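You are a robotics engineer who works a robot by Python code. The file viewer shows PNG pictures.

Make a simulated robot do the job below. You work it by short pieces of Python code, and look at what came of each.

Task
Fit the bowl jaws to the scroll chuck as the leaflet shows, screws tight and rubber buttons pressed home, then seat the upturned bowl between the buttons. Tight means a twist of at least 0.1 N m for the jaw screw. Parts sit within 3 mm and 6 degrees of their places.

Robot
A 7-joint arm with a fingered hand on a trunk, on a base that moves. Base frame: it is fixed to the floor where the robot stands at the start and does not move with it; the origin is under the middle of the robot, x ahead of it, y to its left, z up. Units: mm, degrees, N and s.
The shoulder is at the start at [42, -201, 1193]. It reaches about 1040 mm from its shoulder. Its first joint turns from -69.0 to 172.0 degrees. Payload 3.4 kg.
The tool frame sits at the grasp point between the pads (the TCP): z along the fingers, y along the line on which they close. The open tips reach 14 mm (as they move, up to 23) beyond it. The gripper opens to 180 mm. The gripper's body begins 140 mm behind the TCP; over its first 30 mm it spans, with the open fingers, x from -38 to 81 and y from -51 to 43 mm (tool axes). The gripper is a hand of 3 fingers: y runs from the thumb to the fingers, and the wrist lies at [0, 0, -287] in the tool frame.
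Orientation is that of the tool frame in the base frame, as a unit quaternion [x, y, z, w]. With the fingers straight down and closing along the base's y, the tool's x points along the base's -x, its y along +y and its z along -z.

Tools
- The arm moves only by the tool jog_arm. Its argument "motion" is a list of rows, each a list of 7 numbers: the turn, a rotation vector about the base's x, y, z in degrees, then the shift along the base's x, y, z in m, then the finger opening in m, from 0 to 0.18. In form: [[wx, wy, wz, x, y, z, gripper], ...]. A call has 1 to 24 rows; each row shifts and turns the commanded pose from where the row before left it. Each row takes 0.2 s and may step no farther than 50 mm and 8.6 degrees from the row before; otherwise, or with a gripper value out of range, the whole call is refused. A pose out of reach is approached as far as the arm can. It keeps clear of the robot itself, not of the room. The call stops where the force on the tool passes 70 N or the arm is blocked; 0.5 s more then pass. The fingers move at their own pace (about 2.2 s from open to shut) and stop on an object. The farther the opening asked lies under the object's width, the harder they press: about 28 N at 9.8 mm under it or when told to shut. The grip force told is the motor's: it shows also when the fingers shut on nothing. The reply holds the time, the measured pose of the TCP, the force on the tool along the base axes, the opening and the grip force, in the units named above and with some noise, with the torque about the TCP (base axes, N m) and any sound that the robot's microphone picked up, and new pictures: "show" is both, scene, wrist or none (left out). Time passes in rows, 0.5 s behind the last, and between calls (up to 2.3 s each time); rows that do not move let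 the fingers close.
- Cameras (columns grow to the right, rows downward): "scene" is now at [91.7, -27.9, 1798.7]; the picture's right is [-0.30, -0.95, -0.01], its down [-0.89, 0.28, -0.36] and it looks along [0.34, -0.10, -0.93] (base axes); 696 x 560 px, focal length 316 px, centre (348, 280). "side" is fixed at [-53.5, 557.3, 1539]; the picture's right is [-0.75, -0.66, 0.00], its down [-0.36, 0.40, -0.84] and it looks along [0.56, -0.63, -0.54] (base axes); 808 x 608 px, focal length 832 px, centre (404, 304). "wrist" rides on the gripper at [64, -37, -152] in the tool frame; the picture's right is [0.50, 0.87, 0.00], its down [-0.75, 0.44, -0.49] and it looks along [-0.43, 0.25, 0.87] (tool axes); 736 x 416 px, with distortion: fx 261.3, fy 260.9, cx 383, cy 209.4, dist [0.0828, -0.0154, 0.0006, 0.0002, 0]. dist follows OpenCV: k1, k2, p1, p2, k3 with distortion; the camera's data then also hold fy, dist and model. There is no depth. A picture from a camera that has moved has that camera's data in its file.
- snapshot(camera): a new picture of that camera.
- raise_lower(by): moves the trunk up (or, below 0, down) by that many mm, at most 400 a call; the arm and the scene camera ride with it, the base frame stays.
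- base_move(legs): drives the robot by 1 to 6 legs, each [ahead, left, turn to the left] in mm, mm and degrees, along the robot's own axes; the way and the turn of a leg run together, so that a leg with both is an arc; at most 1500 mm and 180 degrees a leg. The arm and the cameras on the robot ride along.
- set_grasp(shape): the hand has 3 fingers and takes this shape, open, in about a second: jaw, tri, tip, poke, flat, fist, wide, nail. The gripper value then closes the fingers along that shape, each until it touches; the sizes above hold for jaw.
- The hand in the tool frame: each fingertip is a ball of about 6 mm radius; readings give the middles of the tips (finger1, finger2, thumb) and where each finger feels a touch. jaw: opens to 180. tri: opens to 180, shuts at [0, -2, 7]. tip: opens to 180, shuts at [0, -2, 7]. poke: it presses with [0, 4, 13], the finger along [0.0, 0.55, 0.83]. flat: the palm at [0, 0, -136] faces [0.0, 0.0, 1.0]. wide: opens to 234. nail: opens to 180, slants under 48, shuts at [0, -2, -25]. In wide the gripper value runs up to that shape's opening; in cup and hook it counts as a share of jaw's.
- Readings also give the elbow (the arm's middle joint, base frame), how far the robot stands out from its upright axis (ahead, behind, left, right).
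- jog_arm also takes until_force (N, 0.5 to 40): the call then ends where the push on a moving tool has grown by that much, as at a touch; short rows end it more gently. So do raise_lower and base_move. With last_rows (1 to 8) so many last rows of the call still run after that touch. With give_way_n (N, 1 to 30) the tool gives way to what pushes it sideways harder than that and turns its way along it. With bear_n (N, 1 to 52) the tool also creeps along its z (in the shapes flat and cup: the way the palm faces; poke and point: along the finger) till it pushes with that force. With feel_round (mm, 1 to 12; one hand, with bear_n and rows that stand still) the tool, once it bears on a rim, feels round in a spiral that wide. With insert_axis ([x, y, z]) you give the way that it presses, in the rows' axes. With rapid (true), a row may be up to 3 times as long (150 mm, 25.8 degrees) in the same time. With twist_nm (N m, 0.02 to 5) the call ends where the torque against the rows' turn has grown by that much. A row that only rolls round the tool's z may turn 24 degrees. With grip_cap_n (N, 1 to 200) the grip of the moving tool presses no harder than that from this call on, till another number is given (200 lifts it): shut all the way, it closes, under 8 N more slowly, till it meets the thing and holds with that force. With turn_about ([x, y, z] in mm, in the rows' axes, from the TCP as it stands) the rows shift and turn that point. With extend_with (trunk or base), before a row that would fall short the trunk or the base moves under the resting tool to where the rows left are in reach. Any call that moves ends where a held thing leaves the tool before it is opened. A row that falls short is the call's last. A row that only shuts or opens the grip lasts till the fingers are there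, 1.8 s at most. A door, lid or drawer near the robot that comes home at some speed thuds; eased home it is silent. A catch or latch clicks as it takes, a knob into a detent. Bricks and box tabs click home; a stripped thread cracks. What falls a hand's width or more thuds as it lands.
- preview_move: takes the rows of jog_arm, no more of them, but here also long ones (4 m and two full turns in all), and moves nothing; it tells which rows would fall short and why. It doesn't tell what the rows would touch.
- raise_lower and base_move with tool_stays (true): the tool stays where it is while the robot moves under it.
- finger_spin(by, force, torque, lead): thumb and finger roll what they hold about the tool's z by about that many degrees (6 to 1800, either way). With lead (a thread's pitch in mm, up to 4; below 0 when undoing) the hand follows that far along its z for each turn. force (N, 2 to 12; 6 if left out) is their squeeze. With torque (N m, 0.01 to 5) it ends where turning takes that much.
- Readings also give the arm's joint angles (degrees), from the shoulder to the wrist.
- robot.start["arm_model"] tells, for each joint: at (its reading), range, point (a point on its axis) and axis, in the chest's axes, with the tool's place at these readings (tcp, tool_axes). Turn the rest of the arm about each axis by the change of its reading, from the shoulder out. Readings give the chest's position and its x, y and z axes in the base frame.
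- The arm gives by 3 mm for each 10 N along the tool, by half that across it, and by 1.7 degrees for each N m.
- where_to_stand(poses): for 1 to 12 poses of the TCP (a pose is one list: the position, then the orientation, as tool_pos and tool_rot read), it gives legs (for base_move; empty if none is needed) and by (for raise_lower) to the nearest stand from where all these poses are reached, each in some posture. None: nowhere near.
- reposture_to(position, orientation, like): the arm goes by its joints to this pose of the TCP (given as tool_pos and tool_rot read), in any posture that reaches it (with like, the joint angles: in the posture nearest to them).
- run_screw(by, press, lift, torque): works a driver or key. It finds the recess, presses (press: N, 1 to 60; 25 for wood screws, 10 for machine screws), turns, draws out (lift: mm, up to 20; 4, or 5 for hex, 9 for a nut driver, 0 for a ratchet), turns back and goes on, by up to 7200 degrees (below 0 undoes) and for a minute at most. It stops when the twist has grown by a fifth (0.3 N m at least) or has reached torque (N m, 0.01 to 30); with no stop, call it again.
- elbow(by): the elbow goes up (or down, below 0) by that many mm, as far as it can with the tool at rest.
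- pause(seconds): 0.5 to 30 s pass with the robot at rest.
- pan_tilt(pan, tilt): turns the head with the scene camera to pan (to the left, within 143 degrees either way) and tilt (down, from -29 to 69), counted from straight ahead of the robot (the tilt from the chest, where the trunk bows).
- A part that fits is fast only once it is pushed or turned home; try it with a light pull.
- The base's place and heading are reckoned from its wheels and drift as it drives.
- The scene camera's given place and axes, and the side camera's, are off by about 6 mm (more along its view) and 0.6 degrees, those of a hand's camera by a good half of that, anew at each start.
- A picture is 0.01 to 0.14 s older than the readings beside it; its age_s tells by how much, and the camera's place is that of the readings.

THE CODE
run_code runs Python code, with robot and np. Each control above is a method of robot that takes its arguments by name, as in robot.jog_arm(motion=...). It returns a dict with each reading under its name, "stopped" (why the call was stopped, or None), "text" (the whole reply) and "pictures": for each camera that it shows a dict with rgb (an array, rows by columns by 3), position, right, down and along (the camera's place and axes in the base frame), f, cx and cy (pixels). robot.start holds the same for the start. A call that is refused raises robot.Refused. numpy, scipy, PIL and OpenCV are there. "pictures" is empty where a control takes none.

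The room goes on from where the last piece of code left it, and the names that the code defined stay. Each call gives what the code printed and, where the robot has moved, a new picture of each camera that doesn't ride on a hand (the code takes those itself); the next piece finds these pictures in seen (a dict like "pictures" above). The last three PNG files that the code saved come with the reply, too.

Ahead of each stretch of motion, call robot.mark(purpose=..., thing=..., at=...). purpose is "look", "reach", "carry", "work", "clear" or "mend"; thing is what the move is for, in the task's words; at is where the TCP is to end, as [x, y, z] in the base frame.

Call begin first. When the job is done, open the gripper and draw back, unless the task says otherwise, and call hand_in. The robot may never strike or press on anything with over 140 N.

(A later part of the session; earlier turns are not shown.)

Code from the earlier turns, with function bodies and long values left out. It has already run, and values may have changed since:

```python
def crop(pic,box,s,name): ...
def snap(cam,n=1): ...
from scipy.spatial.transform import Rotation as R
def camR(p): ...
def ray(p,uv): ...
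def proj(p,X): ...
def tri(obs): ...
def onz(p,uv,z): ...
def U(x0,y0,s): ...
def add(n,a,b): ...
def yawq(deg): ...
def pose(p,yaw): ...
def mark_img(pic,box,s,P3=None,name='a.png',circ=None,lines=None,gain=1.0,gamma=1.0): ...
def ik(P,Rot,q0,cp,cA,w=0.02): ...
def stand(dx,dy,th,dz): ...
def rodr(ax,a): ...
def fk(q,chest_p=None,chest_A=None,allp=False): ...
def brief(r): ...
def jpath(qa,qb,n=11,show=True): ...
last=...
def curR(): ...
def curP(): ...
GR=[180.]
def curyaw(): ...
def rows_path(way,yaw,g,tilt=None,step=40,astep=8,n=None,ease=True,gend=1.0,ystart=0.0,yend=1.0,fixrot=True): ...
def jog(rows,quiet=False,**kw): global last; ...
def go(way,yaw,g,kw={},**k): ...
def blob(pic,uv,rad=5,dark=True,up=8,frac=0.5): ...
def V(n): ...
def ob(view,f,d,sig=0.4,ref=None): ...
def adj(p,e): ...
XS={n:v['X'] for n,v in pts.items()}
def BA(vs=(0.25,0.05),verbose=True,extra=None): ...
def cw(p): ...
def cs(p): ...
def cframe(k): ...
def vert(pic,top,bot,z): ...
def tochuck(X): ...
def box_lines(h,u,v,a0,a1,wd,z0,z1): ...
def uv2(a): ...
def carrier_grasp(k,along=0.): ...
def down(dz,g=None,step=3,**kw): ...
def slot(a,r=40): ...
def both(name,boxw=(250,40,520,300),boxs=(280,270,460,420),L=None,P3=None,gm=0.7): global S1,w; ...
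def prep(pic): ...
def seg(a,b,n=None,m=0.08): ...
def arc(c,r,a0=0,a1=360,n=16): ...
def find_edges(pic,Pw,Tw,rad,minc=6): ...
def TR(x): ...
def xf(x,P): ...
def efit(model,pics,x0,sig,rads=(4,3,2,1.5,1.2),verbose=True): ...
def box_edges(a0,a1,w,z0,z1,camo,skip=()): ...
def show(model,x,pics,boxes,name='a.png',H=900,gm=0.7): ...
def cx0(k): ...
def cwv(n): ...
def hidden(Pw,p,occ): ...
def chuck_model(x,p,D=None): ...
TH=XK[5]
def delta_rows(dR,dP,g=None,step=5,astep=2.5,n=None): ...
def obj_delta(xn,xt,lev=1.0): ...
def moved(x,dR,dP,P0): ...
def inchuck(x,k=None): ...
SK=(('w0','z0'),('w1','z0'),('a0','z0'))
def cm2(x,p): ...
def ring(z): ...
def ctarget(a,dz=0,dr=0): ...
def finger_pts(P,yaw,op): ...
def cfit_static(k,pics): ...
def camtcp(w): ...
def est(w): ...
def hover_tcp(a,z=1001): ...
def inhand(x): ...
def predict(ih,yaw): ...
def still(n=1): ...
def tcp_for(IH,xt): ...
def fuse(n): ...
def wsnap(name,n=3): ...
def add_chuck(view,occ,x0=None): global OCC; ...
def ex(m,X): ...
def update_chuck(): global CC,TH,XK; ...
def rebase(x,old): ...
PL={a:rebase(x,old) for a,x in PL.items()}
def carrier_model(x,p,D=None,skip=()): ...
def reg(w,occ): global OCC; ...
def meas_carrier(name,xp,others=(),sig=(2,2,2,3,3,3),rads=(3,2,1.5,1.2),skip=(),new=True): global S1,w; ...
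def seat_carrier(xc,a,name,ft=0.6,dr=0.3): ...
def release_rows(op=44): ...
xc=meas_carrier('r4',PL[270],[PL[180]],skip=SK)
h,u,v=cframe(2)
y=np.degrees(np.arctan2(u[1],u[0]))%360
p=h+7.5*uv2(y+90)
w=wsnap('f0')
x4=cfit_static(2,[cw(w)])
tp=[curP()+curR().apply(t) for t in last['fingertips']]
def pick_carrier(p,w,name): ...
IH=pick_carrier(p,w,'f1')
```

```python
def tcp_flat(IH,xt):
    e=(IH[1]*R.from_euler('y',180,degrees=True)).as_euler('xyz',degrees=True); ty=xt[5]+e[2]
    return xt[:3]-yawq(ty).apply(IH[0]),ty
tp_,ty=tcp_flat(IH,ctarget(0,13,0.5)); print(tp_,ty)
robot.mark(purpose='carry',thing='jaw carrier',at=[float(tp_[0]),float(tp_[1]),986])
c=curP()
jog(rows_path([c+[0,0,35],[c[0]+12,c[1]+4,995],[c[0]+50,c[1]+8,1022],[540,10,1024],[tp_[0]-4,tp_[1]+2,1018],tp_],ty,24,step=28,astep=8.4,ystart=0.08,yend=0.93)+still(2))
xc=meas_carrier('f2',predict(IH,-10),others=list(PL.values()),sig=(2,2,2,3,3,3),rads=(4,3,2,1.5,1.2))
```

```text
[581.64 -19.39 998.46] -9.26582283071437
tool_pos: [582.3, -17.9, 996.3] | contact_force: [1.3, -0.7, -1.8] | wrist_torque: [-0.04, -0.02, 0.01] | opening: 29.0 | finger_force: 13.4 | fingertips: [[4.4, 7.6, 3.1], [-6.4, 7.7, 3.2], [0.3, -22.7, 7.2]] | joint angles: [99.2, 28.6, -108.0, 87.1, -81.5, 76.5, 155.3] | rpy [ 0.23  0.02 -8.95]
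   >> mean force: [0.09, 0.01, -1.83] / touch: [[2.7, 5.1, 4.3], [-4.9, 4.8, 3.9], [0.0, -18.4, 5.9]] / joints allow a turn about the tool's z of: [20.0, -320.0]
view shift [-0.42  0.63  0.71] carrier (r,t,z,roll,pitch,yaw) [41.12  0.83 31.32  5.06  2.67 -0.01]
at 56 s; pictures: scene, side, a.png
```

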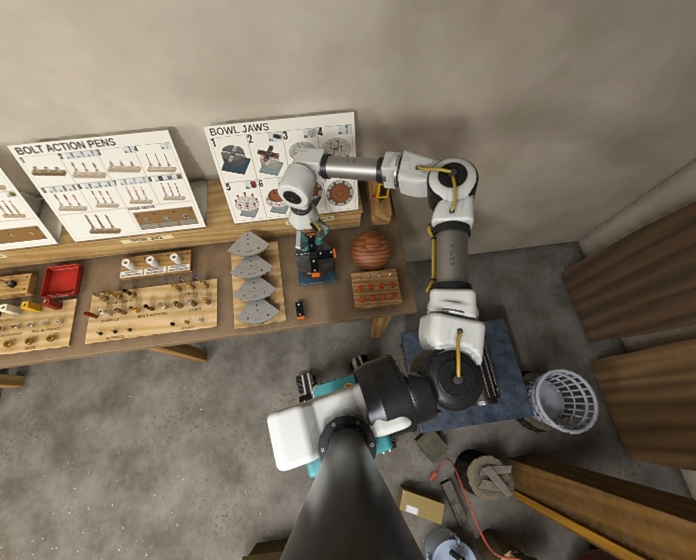

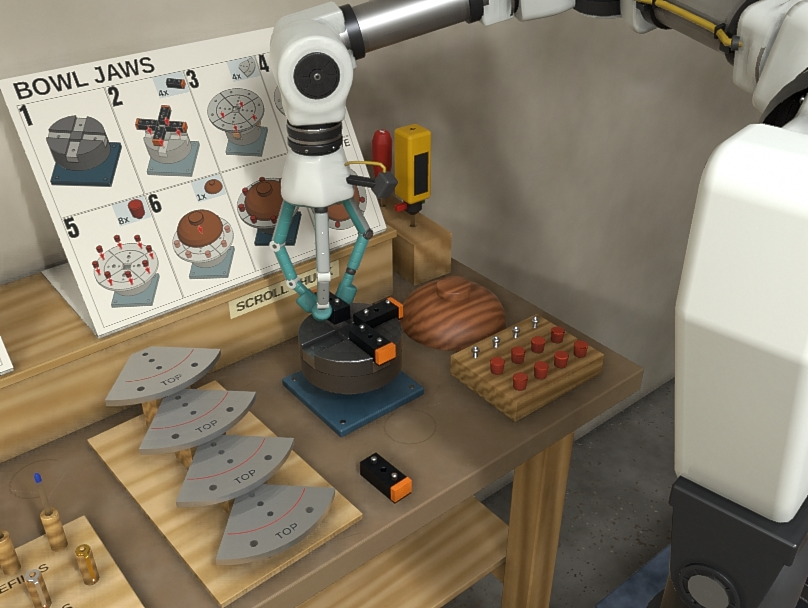

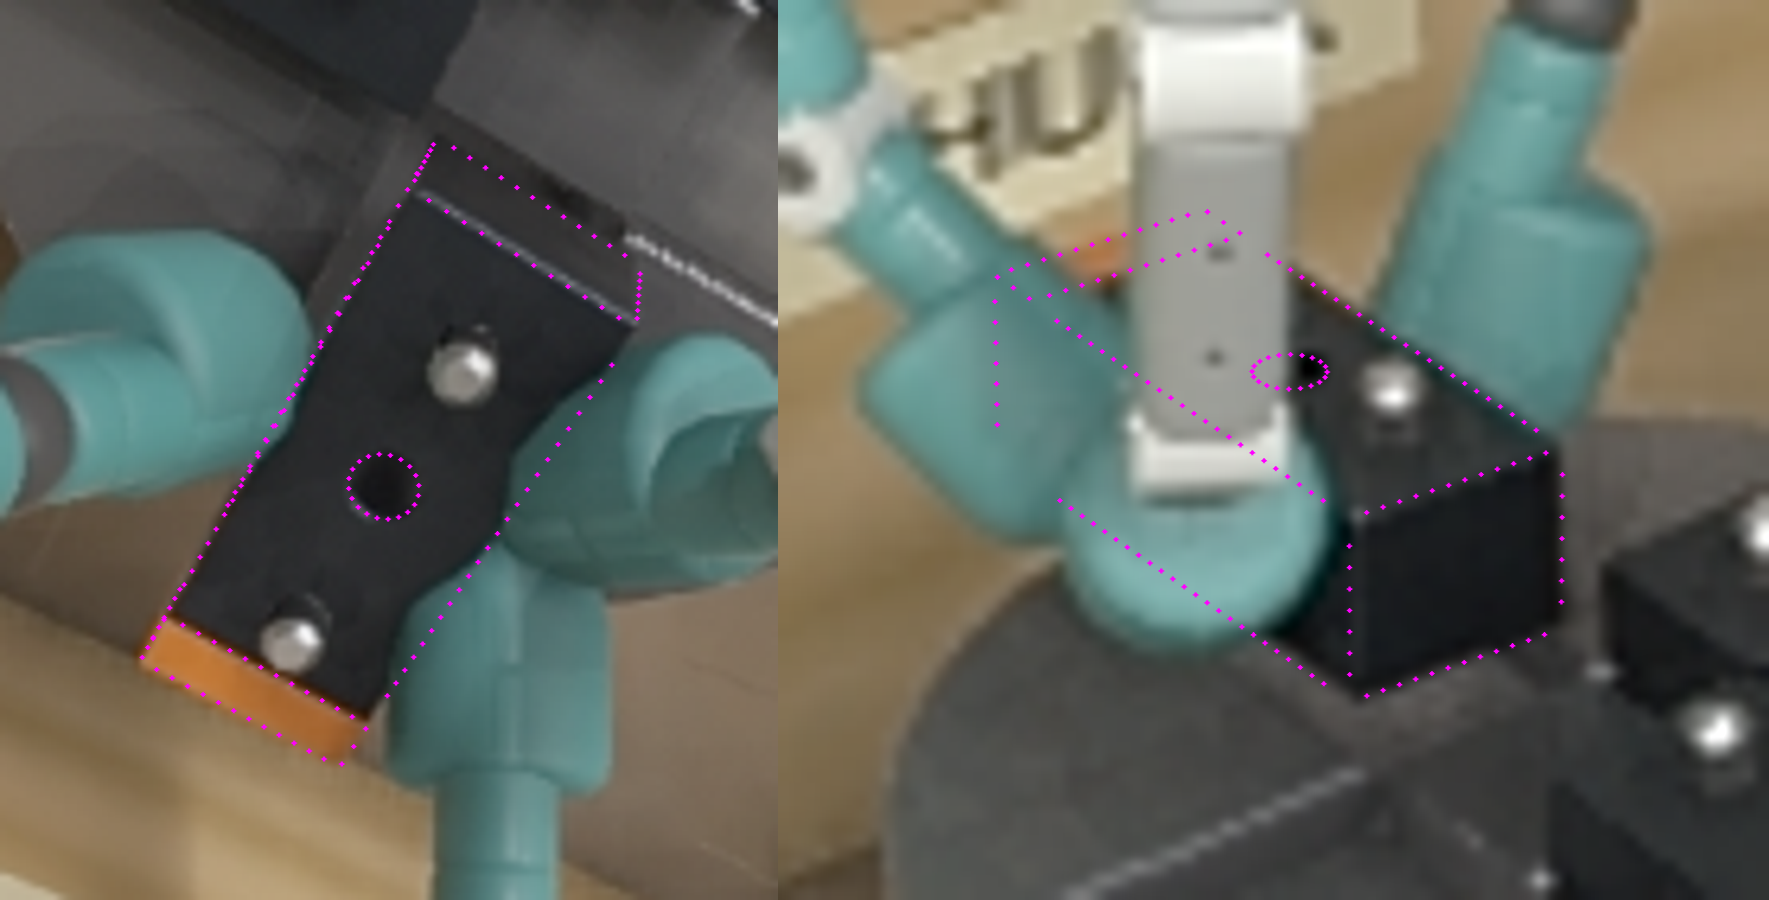

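```python
xn=xc.copy(); xn[3]*=0.85; xn[4]*=0.85
dR,dP=obj_delta(xn,ctarget(0,9.3,0.4)); jog(delta_rows(dR,dP,step=3)+still(1))
xc=meas_carrier('f3',ctarget(0,9.3,0.4),list(PL.values()))
e=inchuck(xc)
if abs(e[1])<1.5 and abs(e[3])<3 and abs(e[5])<2:
    xc=seat_carrier(xc,0,'f4',ft=0.5)
```

```text
tool_pos: [580.8, -20.6, 995.2] | contact_force: [0.2, 0.1, -2.4] | wrist_torque: [-0.01, 0.01, 0.0] | opening: 28.3 | finger_force: 13.4 | fingertips: [[3.3, 9.2, 3.3], [-6.4, 7.7, 3.2], [0.3, -22.7, 7.2]] | joint angles: [100.9, 25.5, -110.4, 87.1, -83.4, 77.9, 158.5] | rpy [-4.08 -2.28 -8.99]
   >> touch: [[2.4, 4.6, 3.8], [-4.4, 5.2, 4.5], [-0.2, -19.4, 6.0]] / joints allow a turn about the tool's z of: [10.0, -330.0]
view shift [0.25 1.04 0.4 ] carrier (r,t,z,roll,pitch,yaw) [40.3  -1.01 30.46  2.35 -0.69  0.89]
stopped: stopped in row 9: the force on the tool changed by as much as was asked; the commanded pose now lies on the row's line, as far along as the tool got | tool_pos: [580.2, -17.4, 987.4] | contact_force: [-0.7, 0.2, -0.4] | wrist_torque: [0.04, 0.02, -0.02] | opening: 27.6 | finger_force: 11.1 | fingertips: [[3.8, 8.8, 3.5], [-5.7, 9.4, 3.8], [0.3, -22.7, 7.2]] | joint angles: [100.2, 24.1, -110.8, 85.4, -83.1, 78.8, 159.1] | rpy [-5.39 -1.5  -9.92]
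   >> touch: [[3.2, 6.1, 4.0], [-5.0, 5.9, 3.4], [-0.1, -19.1, 7.0]] / joints allow a turn about the tool's z of: [10.0, -330.0] / stopped in row 9: the force on the tool changed by as much as was asked; the commanded pose now lies on the row's line, as far along as the tool got
view shift [ 0.35 -0.2   0.82] carrier (r,t,z,roll,pitch,yaw) [40.01  0.44 23.42 -0.68  6.85 -0.23]
at 59 s; pictures: scene, side, a.png
```

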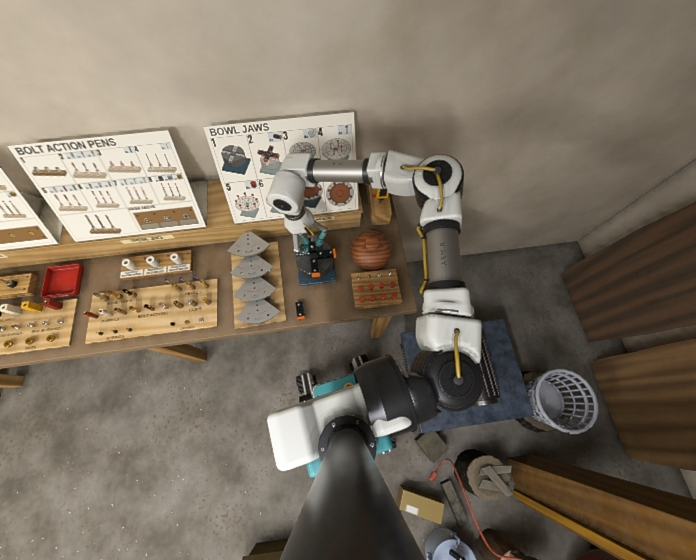

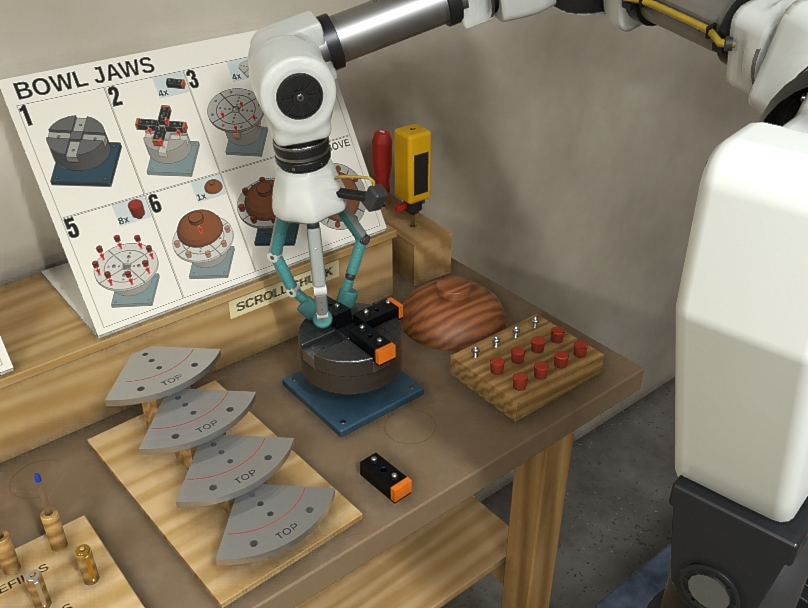

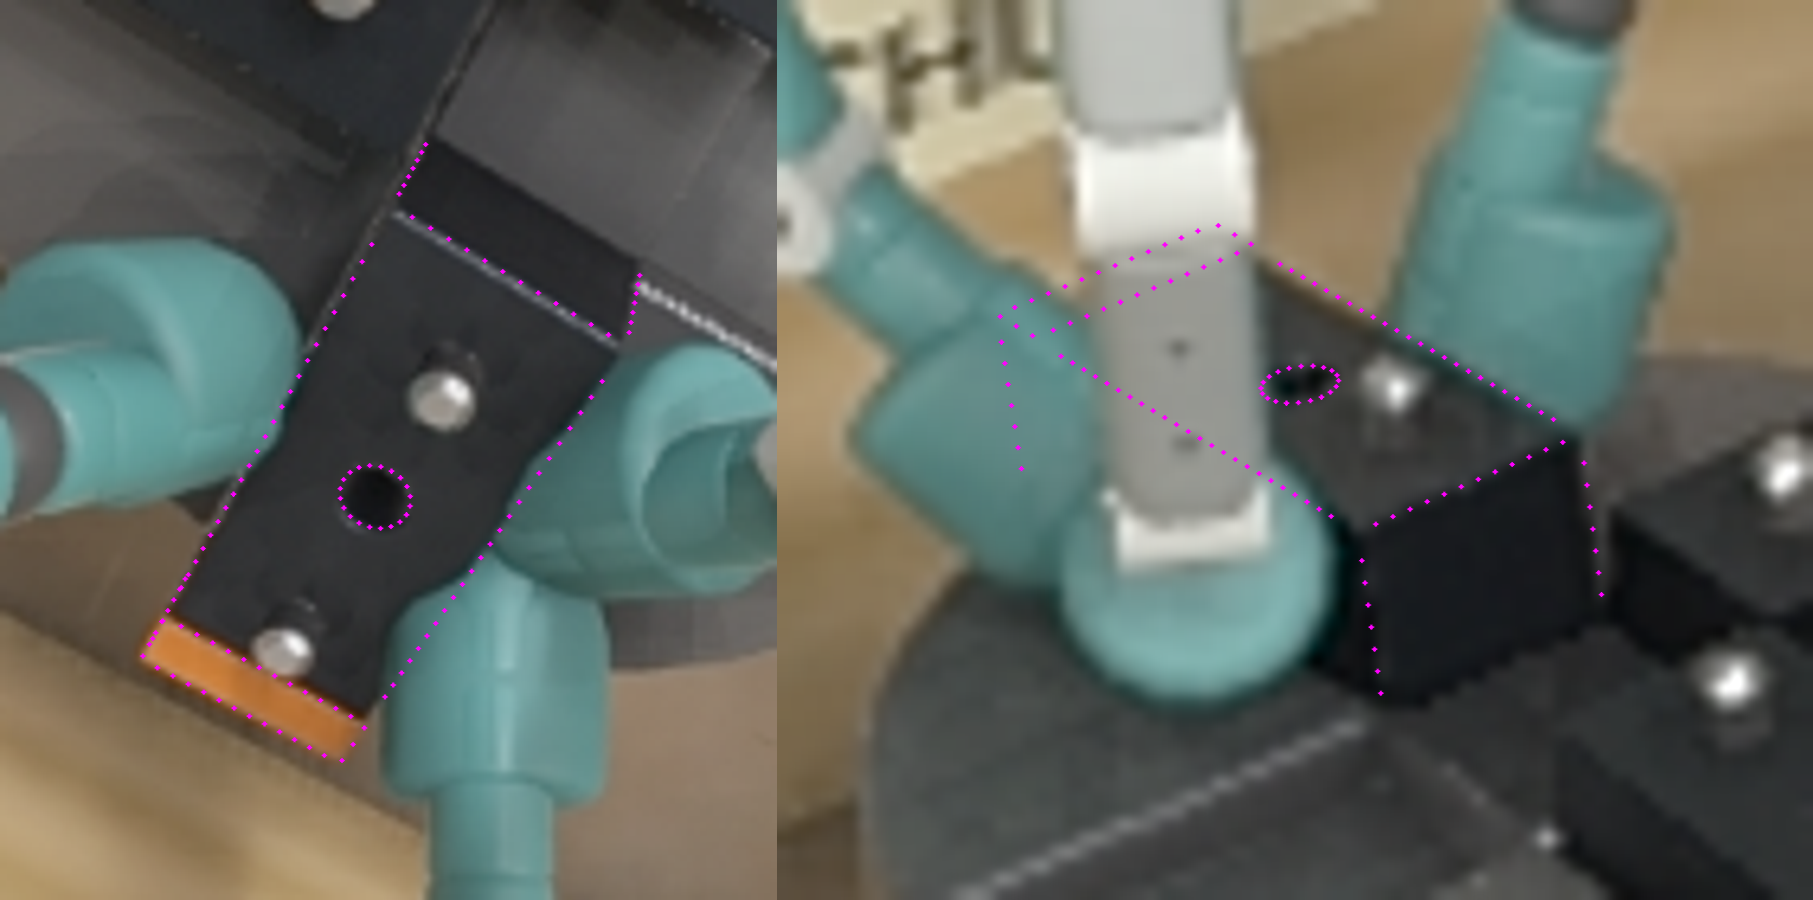

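```python
robot.mark(purpose='mend',thing='jaw carrier',at=[582,-19,985])
u=uv2(TH); v=uv2(TH+90); g=GR[0]/1000
d=2.8*u-0.5*v
rot=-v*1.0
jog([[*map(float,rot),d[0]/2000,d[1]/2000,0.0003,g]]*2+still(1)+[[0,0,0,0,0,-0.001,g]]*5,until_force=5)
xc=meas_carrier('f5',np.r_[ctarget(0,1,2)[:4],2,TH],list(PL.values()),skip=SK,rads=(4,3,2,1.5,1.2))
```

```text
tool_pos: [583.1, -19.6, 985.1] | contact_force: [-0.3, -0.2, 0.6] | wrist_torque: [-0.01, -0.02, 0.01] | opening: 27.8 | finger_force: 11.8 | fingertips: [[3.8, 8.8, 3.5], [-5.0, 9.3, 3.2], [-0.2, -22.2, 6.3]] | joint angles: [100.5, 24.1, -111.3, 86.8, -85.1, 77.8, 160.9] | rpy [-5.57 -3.47 -9.83]
   >> touch: [[3.4, 5.0, 3.9], [-4.6, 6.2, 4.1], [-0.5, -19.5, 7.2]] / joints allow a turn about the tool's z of: [10.0, -330.0]
view shift [-0.15  0.19  0.01] carrier (r,t,z,roll,pitch,yaw) [42.18  0.42 19.75 -0.8  -1.17 -0.26]
at 61 s; pictures: scene, side, a.png
```

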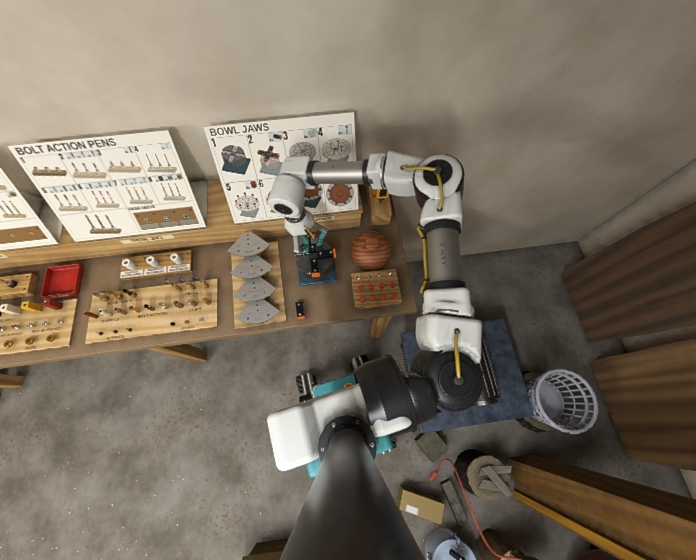

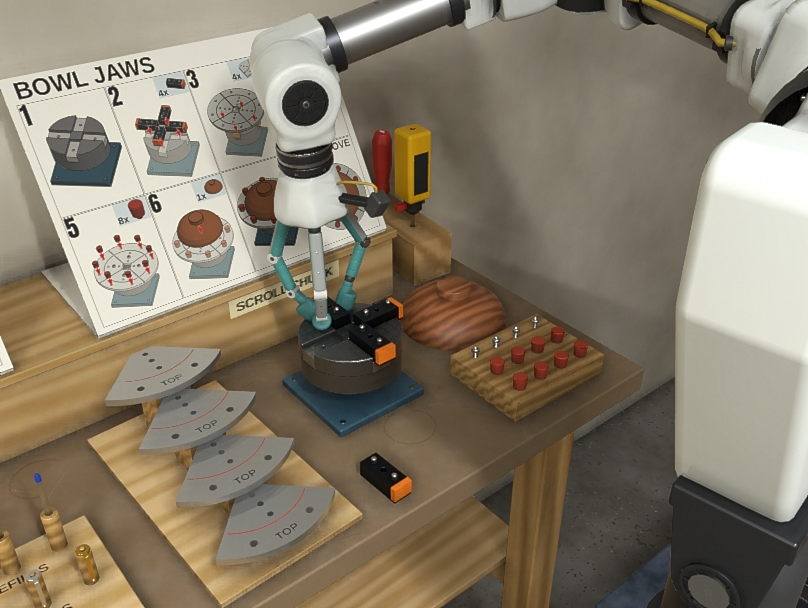

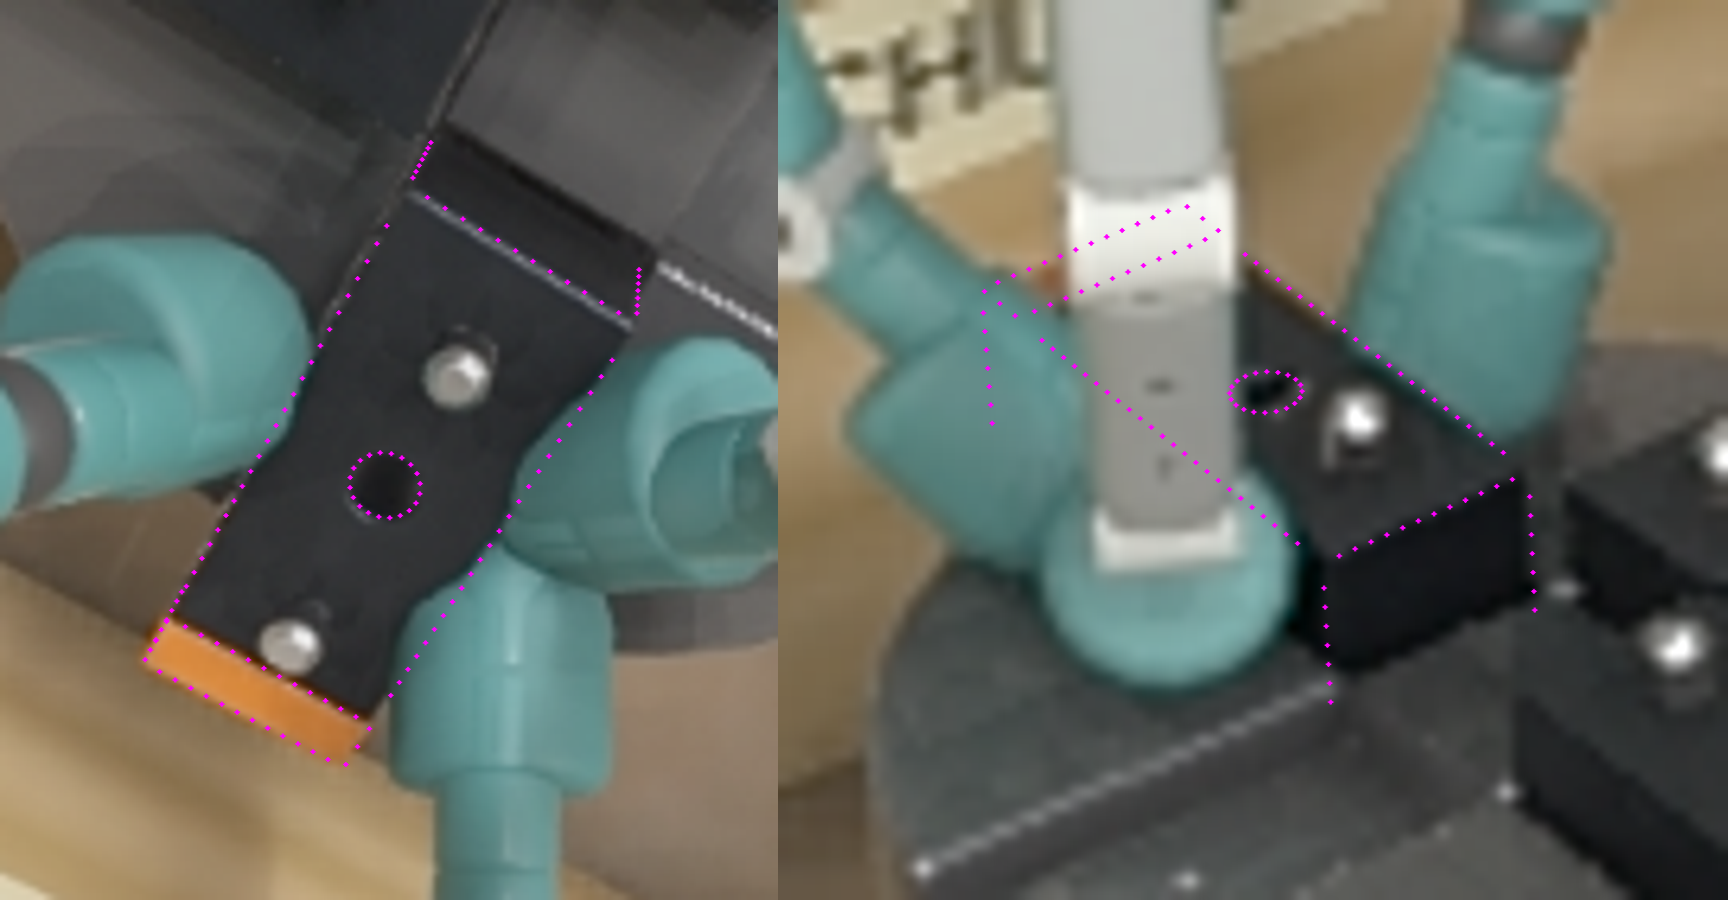

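```python
robot.mark(purpose='carry',thing='jaw carrier',at=[580,-19,985])
d=-2.7*u-0.3*v
jog([[0,0,0,d[0]/3000,d[1]/3000,0.0001,g]]*3+still(2),until_force=4)
xc=meas_carrier('f6',ctarget(0,0,0.3),list(PL.values()),skip=SK)
```

```text
tool_pos: [579.8, -18.9, 983.9] | contact_force: [2.3, 0.8, -1.0] | wrist_torque: [-0.03, -0.04, 0.0] | opening: 27.6 | finger_force: 10.0 | fingertips: [[3.8, 8.8, 3.5], [-5.9, 8.5, 3.3], [0.2, -23.5, 6.4]] | joint angles: [100.6, 24.2, -111.3, 87.4, -85.2, 77.7, 161.3] | rpy [-5.57 -3.47 -9.83]
   >> mean force: [0.74, -0.49, 0.08] / touch: [[3.8, 5.7, 5.1], [-5.6, 6.2, 3.9], [-0.5, -19.4, 6.8]] / joints allow a turn about the tool's z of: [10.0, -330.0]
view shift [0.75 0.48 1.16] carrier (r,t,z,roll,pitch,yaw) [39.58  0.31 19.89  0.84 -1.19 -0.14]
at 63 s; pictures: scene, side, a.png
```

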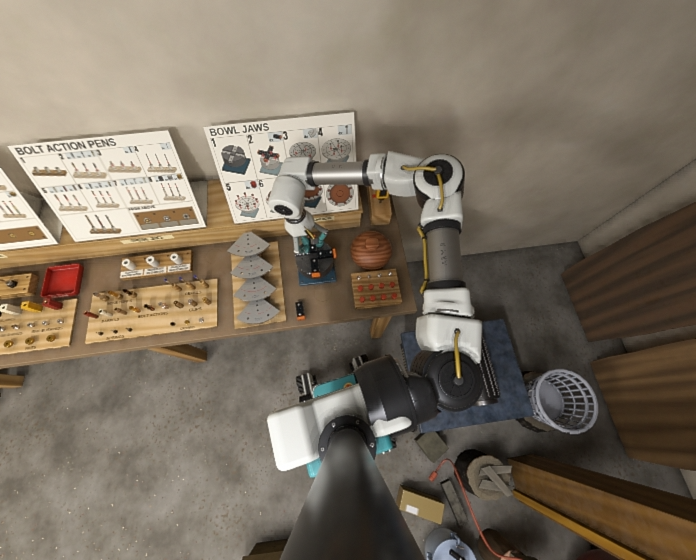

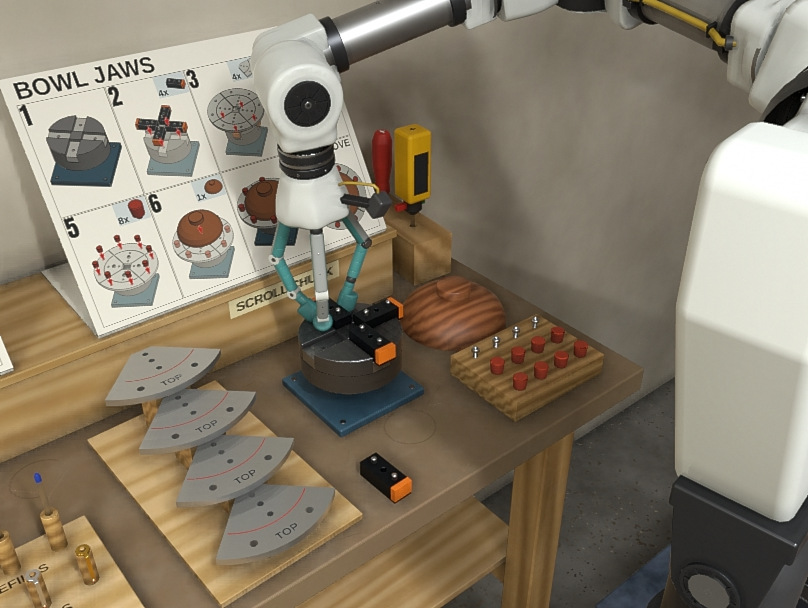

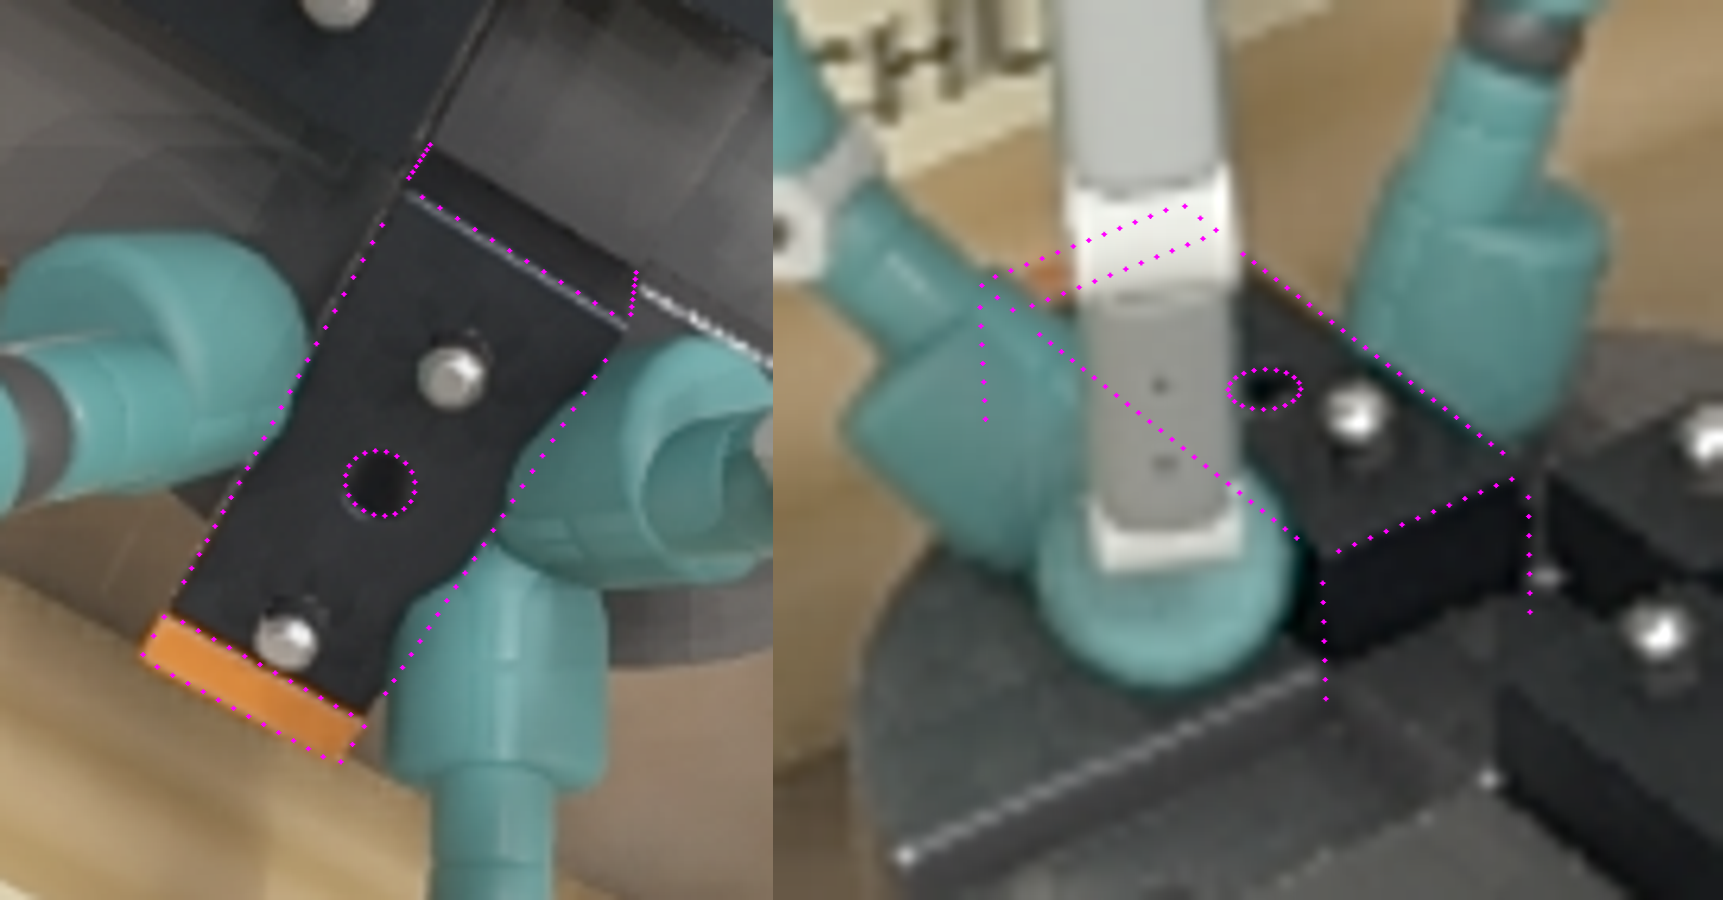

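```python
PL[0]=xc
def release_rows(op=44,o1=38): return [[0,0,0,0,0,0,o1/1000],[0,0,0,0,0,0.004,op/1000],[0,0,0,0,0,0.010,op/1000],[0,0,0,0,0,0.016,op/1000]]
robot.mark(purpose='clear',thing='jaw carrier',at=[580,-19,1014])
jog(release_rows())
xc=meas_carrier('f7',PL[0],[PL[180],PL[270]],skip=SK); PL[0]=xc
h,u,v=cframe(1); y=np.degrees(np.arctan2(u[1],u[0]))%360; p=h+7.5*uv2(y+90)+3*u
robot.mark(purpose='reach',thing='jaw carrier',at=[float(p[0]),float(p[1]),901])
jog(rows_path([[560,-10,1026],[440,45,1024],[p[0]+6,p[1]-2,985],[p[0],p[1],924]],y,46,step=28,astep=8.4,yend=0.85)+still(1))
w=wsnap('l0'); x4=cfit_static(1,[cw(w)]); print(x4,cx0(1),est(w),p)
tp=[curP()+curR().apply(t) for t in last['fingertips']]
mark_img(cw(w),(160,0,520,290),4,[XS[n] for n in XS if n[:2] in ('c1',) or n[0] in 'ABCD'],'b.png',[(t-[0,0,23],6) for t in tp],gamma=0.7)
```

```text
tool_pos: [580.1, -19.0, 1013.1] | contact_force: [-0.2, -0.1, -1.0] | wrist_torque: [0.04, 0.0, -0.03] | opening: 43.1 | finger_force: 0.1 | fingertips: [[24.8, 13.7, 7.1], [-24.5, 13.7, 6.8], [-0.4, -28.5, 6.7]] | joint angles: [102.7, 24.6, -110.0, 87.8, -83.5, 80.1, 160.9] | rpy [-5.57 -3.47 -9.83]
   >> joints allow a turn about the tool's z of: [10.0, -330.0]
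view shift [-0.24  1.04  0.97] carrier (r,t,z,roll,pitch,yaw) [39.56  0.21 19.64 -0.72 -1.32 -0.71]
tool_pos: [398.5, 66.3, 925.7] | contact_force: [0.2, 0.3, -0.3] | wrist_torque: [-0.03, 0.04, -0.03] | opening: 43.9 | finger_force: 0.1 | fingertips: [[24.7, 15.3, 8.2], [-25.5, 14.1, 7.1], [-0.1, -27.3, 7.2]] | joint angles: [93.8, 19.3, -110.7, 110.1, -93.7, 70.7, 7.9] | rpy [  0.13  -0.22 173.  ]
   >> joints allow a turn about the tool's z of: [160.0, -180.0]
[402.44  74.71 900.88   0.     0.   173.24] [402.16  74.05 900.97   0.     0.   173.12] [398.87  66.07 925.62] [398.28  66.97 900.97]
Traceback (most recent call last):
  File "code45", line 12, in <module>
    mark_img(cw(w),(160,0,520,290),4,[XS[n] for n in XS if n[:2] in ('c1',) or n[0] in 'ABCD'],'b.png',[(t-[0,0,23],6) for t in tp],gamma=0.7)
    ~~~~~~~~^^^^^^^^^^^^^^^^^^^^^^^^^^^^^^^^^^^^^^^^^^^^^^^^^^^^^^^^^^^^^^^^^^^^^^^^^^^^^^^^^^^^^^^^^^^^^^^^^^^^^^^^^^^^^^^^^^^^^^^^^^^^^^^^^^
  File "code6", line 9, in mark_img
    cv2.circle(im,f(proj(pic,X)),2*16,(255,0,255),-1,cv2.LINE_AA,4)
    ~~~~~~~~~~^^^^^^^^^^^^^^^^^^^^^^^^^^^^^^^^^^^^^^^^^^^^^^^^^^^^^
cv2.error: OpenCV(4.12.0) :-1: error: (-5:Bad argument) in function 'circle'
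> Overload resolution failed:
>  - Can't parse 'center'. Sequence item with index 0 has a wrong type
>  - Can't parse 'center'. Sequence item with index 0 has a wrong type
at 71 s; pictures: scene, side, a.png
```

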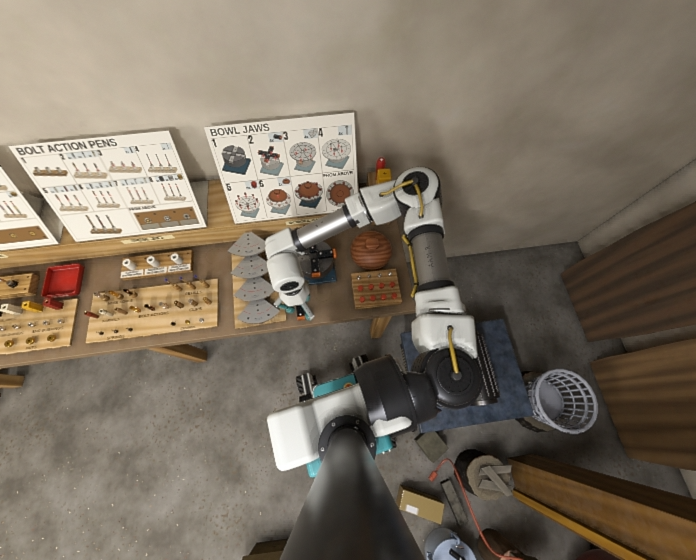

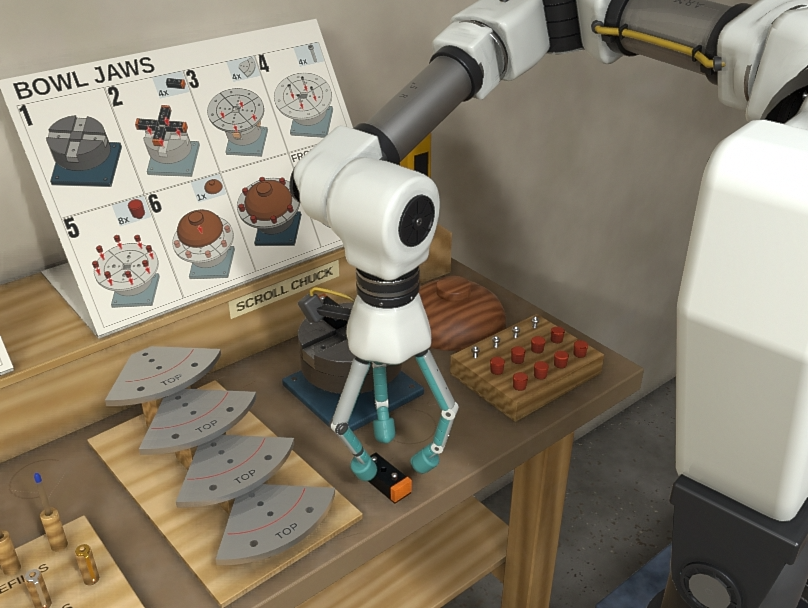

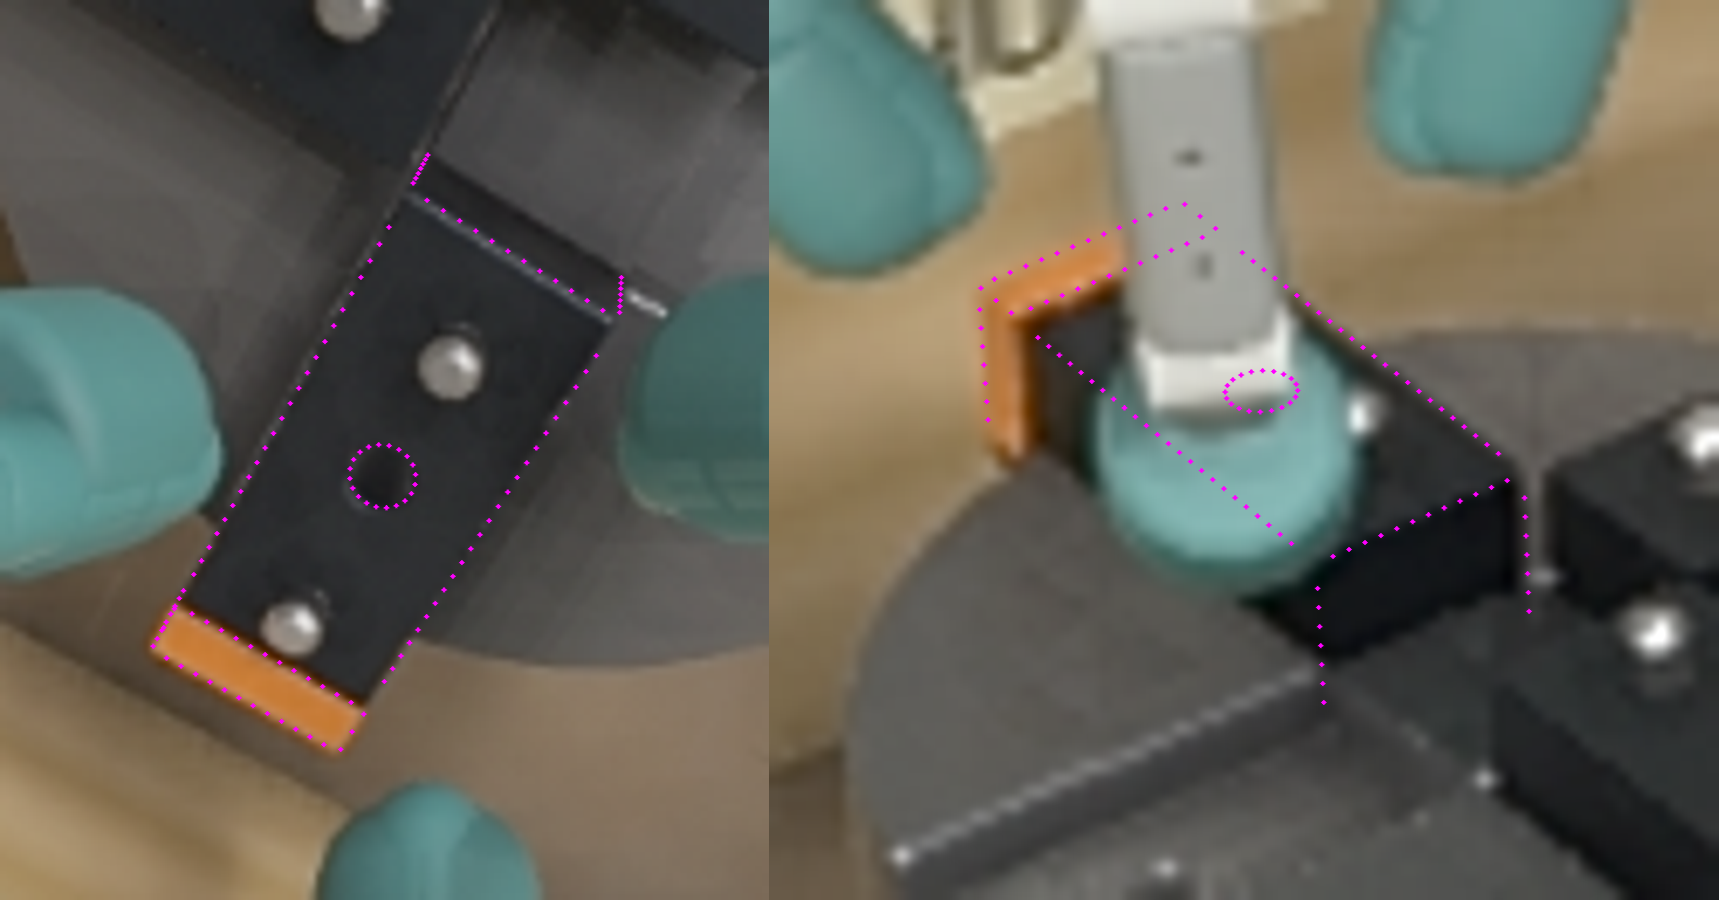

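```python
_mi=mark_img
def mark_img(pic,box,s,P3=None,*a,**k):
    if P3 is not None and len(P3):
        P3=np.array(P3,float); uv=proj(pic,P3); c=(P3-pic['position'])@camR(pic).T
        P3=P3[(np.abs(uv)<2000).all(1)&(c[:,2]>0.35*np.linalg.norm(c,axis=1))]
    return _mi(pic,box,s,P3,*a,**k)
IH=pick_carrier(p,w,'l1'); print(IH[0])
tp_,ty=tcp_flat(IH,ctarget(90,13,1.5)); print(tp_,ty)
if last['finger_force']>8:
    robot.mark(purpose='carry',thing='jaw carrier',at=[float(tp_[0]),float(tp_[1]),986])
    c=curP()
    jog(rows_path([c+[0,0,35],[c[0]+15,c[1],995],[c[0]+55,c[1]-5,1020],[tp_[0]-10,tp_[1]+12,1019],tp_],ty,23,step=28,astep=8.4,ystart=0.15,yend=0.9)+still(2))
    xc=meas_carrier('l2',predict(IH,80),others=list(PL.values()),sig=(2,2,2,3,3,3),rads=(4,3,2,1.5,1.2))
```

```text
tool_pos: [397.8, 65.9, 899.5] | contact_force: [-0.2, -0.3, -0.5] | wrist_torque: [0.01, -0.01, 0.01] | opening: 43.4 | finger_force: 0.1 | fingertips: [[24.7, 15.3, 8.2], [-25.5, 14.1, 7.1], [-0.1, -27.3, 7.2]] | joint angles: [91.4, 18.6, -112.1, 108.9, -96.2, 69.3, 8.3] | rpy [ -0.09  -0.35 173.  ]
   >> joints allow a turn about the tool's z of: [170.0, -180.0]
tool_pos: [398.0, 66.1, 899.0] | contact_force: [0.5, 0.0, -0.1] | wrist_torque: [-0.01, -0.02, -0.01] | opening: 28.1 | finger_force: 13.5 | fingertips: [[1.7, 9.8, 2.1], [-2.7, 9.5, 2.3], [-0.1, -22.6, 5.9]] | joint angles: [91.4, 18.6, -112.1, 108.9, -96.3, 69.2, 8.3] | rpy [  0.01  -0.23 173.  ]
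   >> mean force: [0.0, 0.02, -0.09] / touch: [[1.3, 7.1, 3.9], [-2.1, 7.4, 4.8], [-0.2, -18.6, 7.2]] / joints allow a turn about the tool's z of: [170.0, -180.0]
fit [401.92  73.28 900.73   5.13   0.02 173.11] sd [0.05 0.05 0.1  0.33 0.21 0.12] n [124, 87] med 0.268
[ 3.01 -7.61 -1.74]
[540.92  25.27 996.16] 80.13319478998862
tool_pos: [541.8, 25.5, 995.0] | contact_force: [0.1, 0.8, -2.7] | wrist_torque: [0.01, 0.01, 0.01] | opening: 27.9 | finger_force: 10.7 | fingertips: [[3.1, 8.9, 2.9], [-2.7, 9.5, 2.3], [0.1, -21.7, 7.2]] | joint angles: [99.6, 24.4, -108.3, 91.9, -82.1, 75.6, 75.0] | rpy [ 0.07  0.09 80.18]
   >> mean force: [0.37, -0.15, -2.47] / touch: [[2.2, 6.0, 5.8], [-2.3, 6.6, 5.2], [-0.2, -18.5, 6.4]] / joints allow a turn about the tool's z of: [100.0, -240.0]
view shift [-1.28  0.58  1.31] carrier (r,t,z,roll,pitch,yaw) [42.08  0.33 32.4   5.4   0.33 -0.46]
at 79 s; pictures: scene, side, b.png, a.png
```

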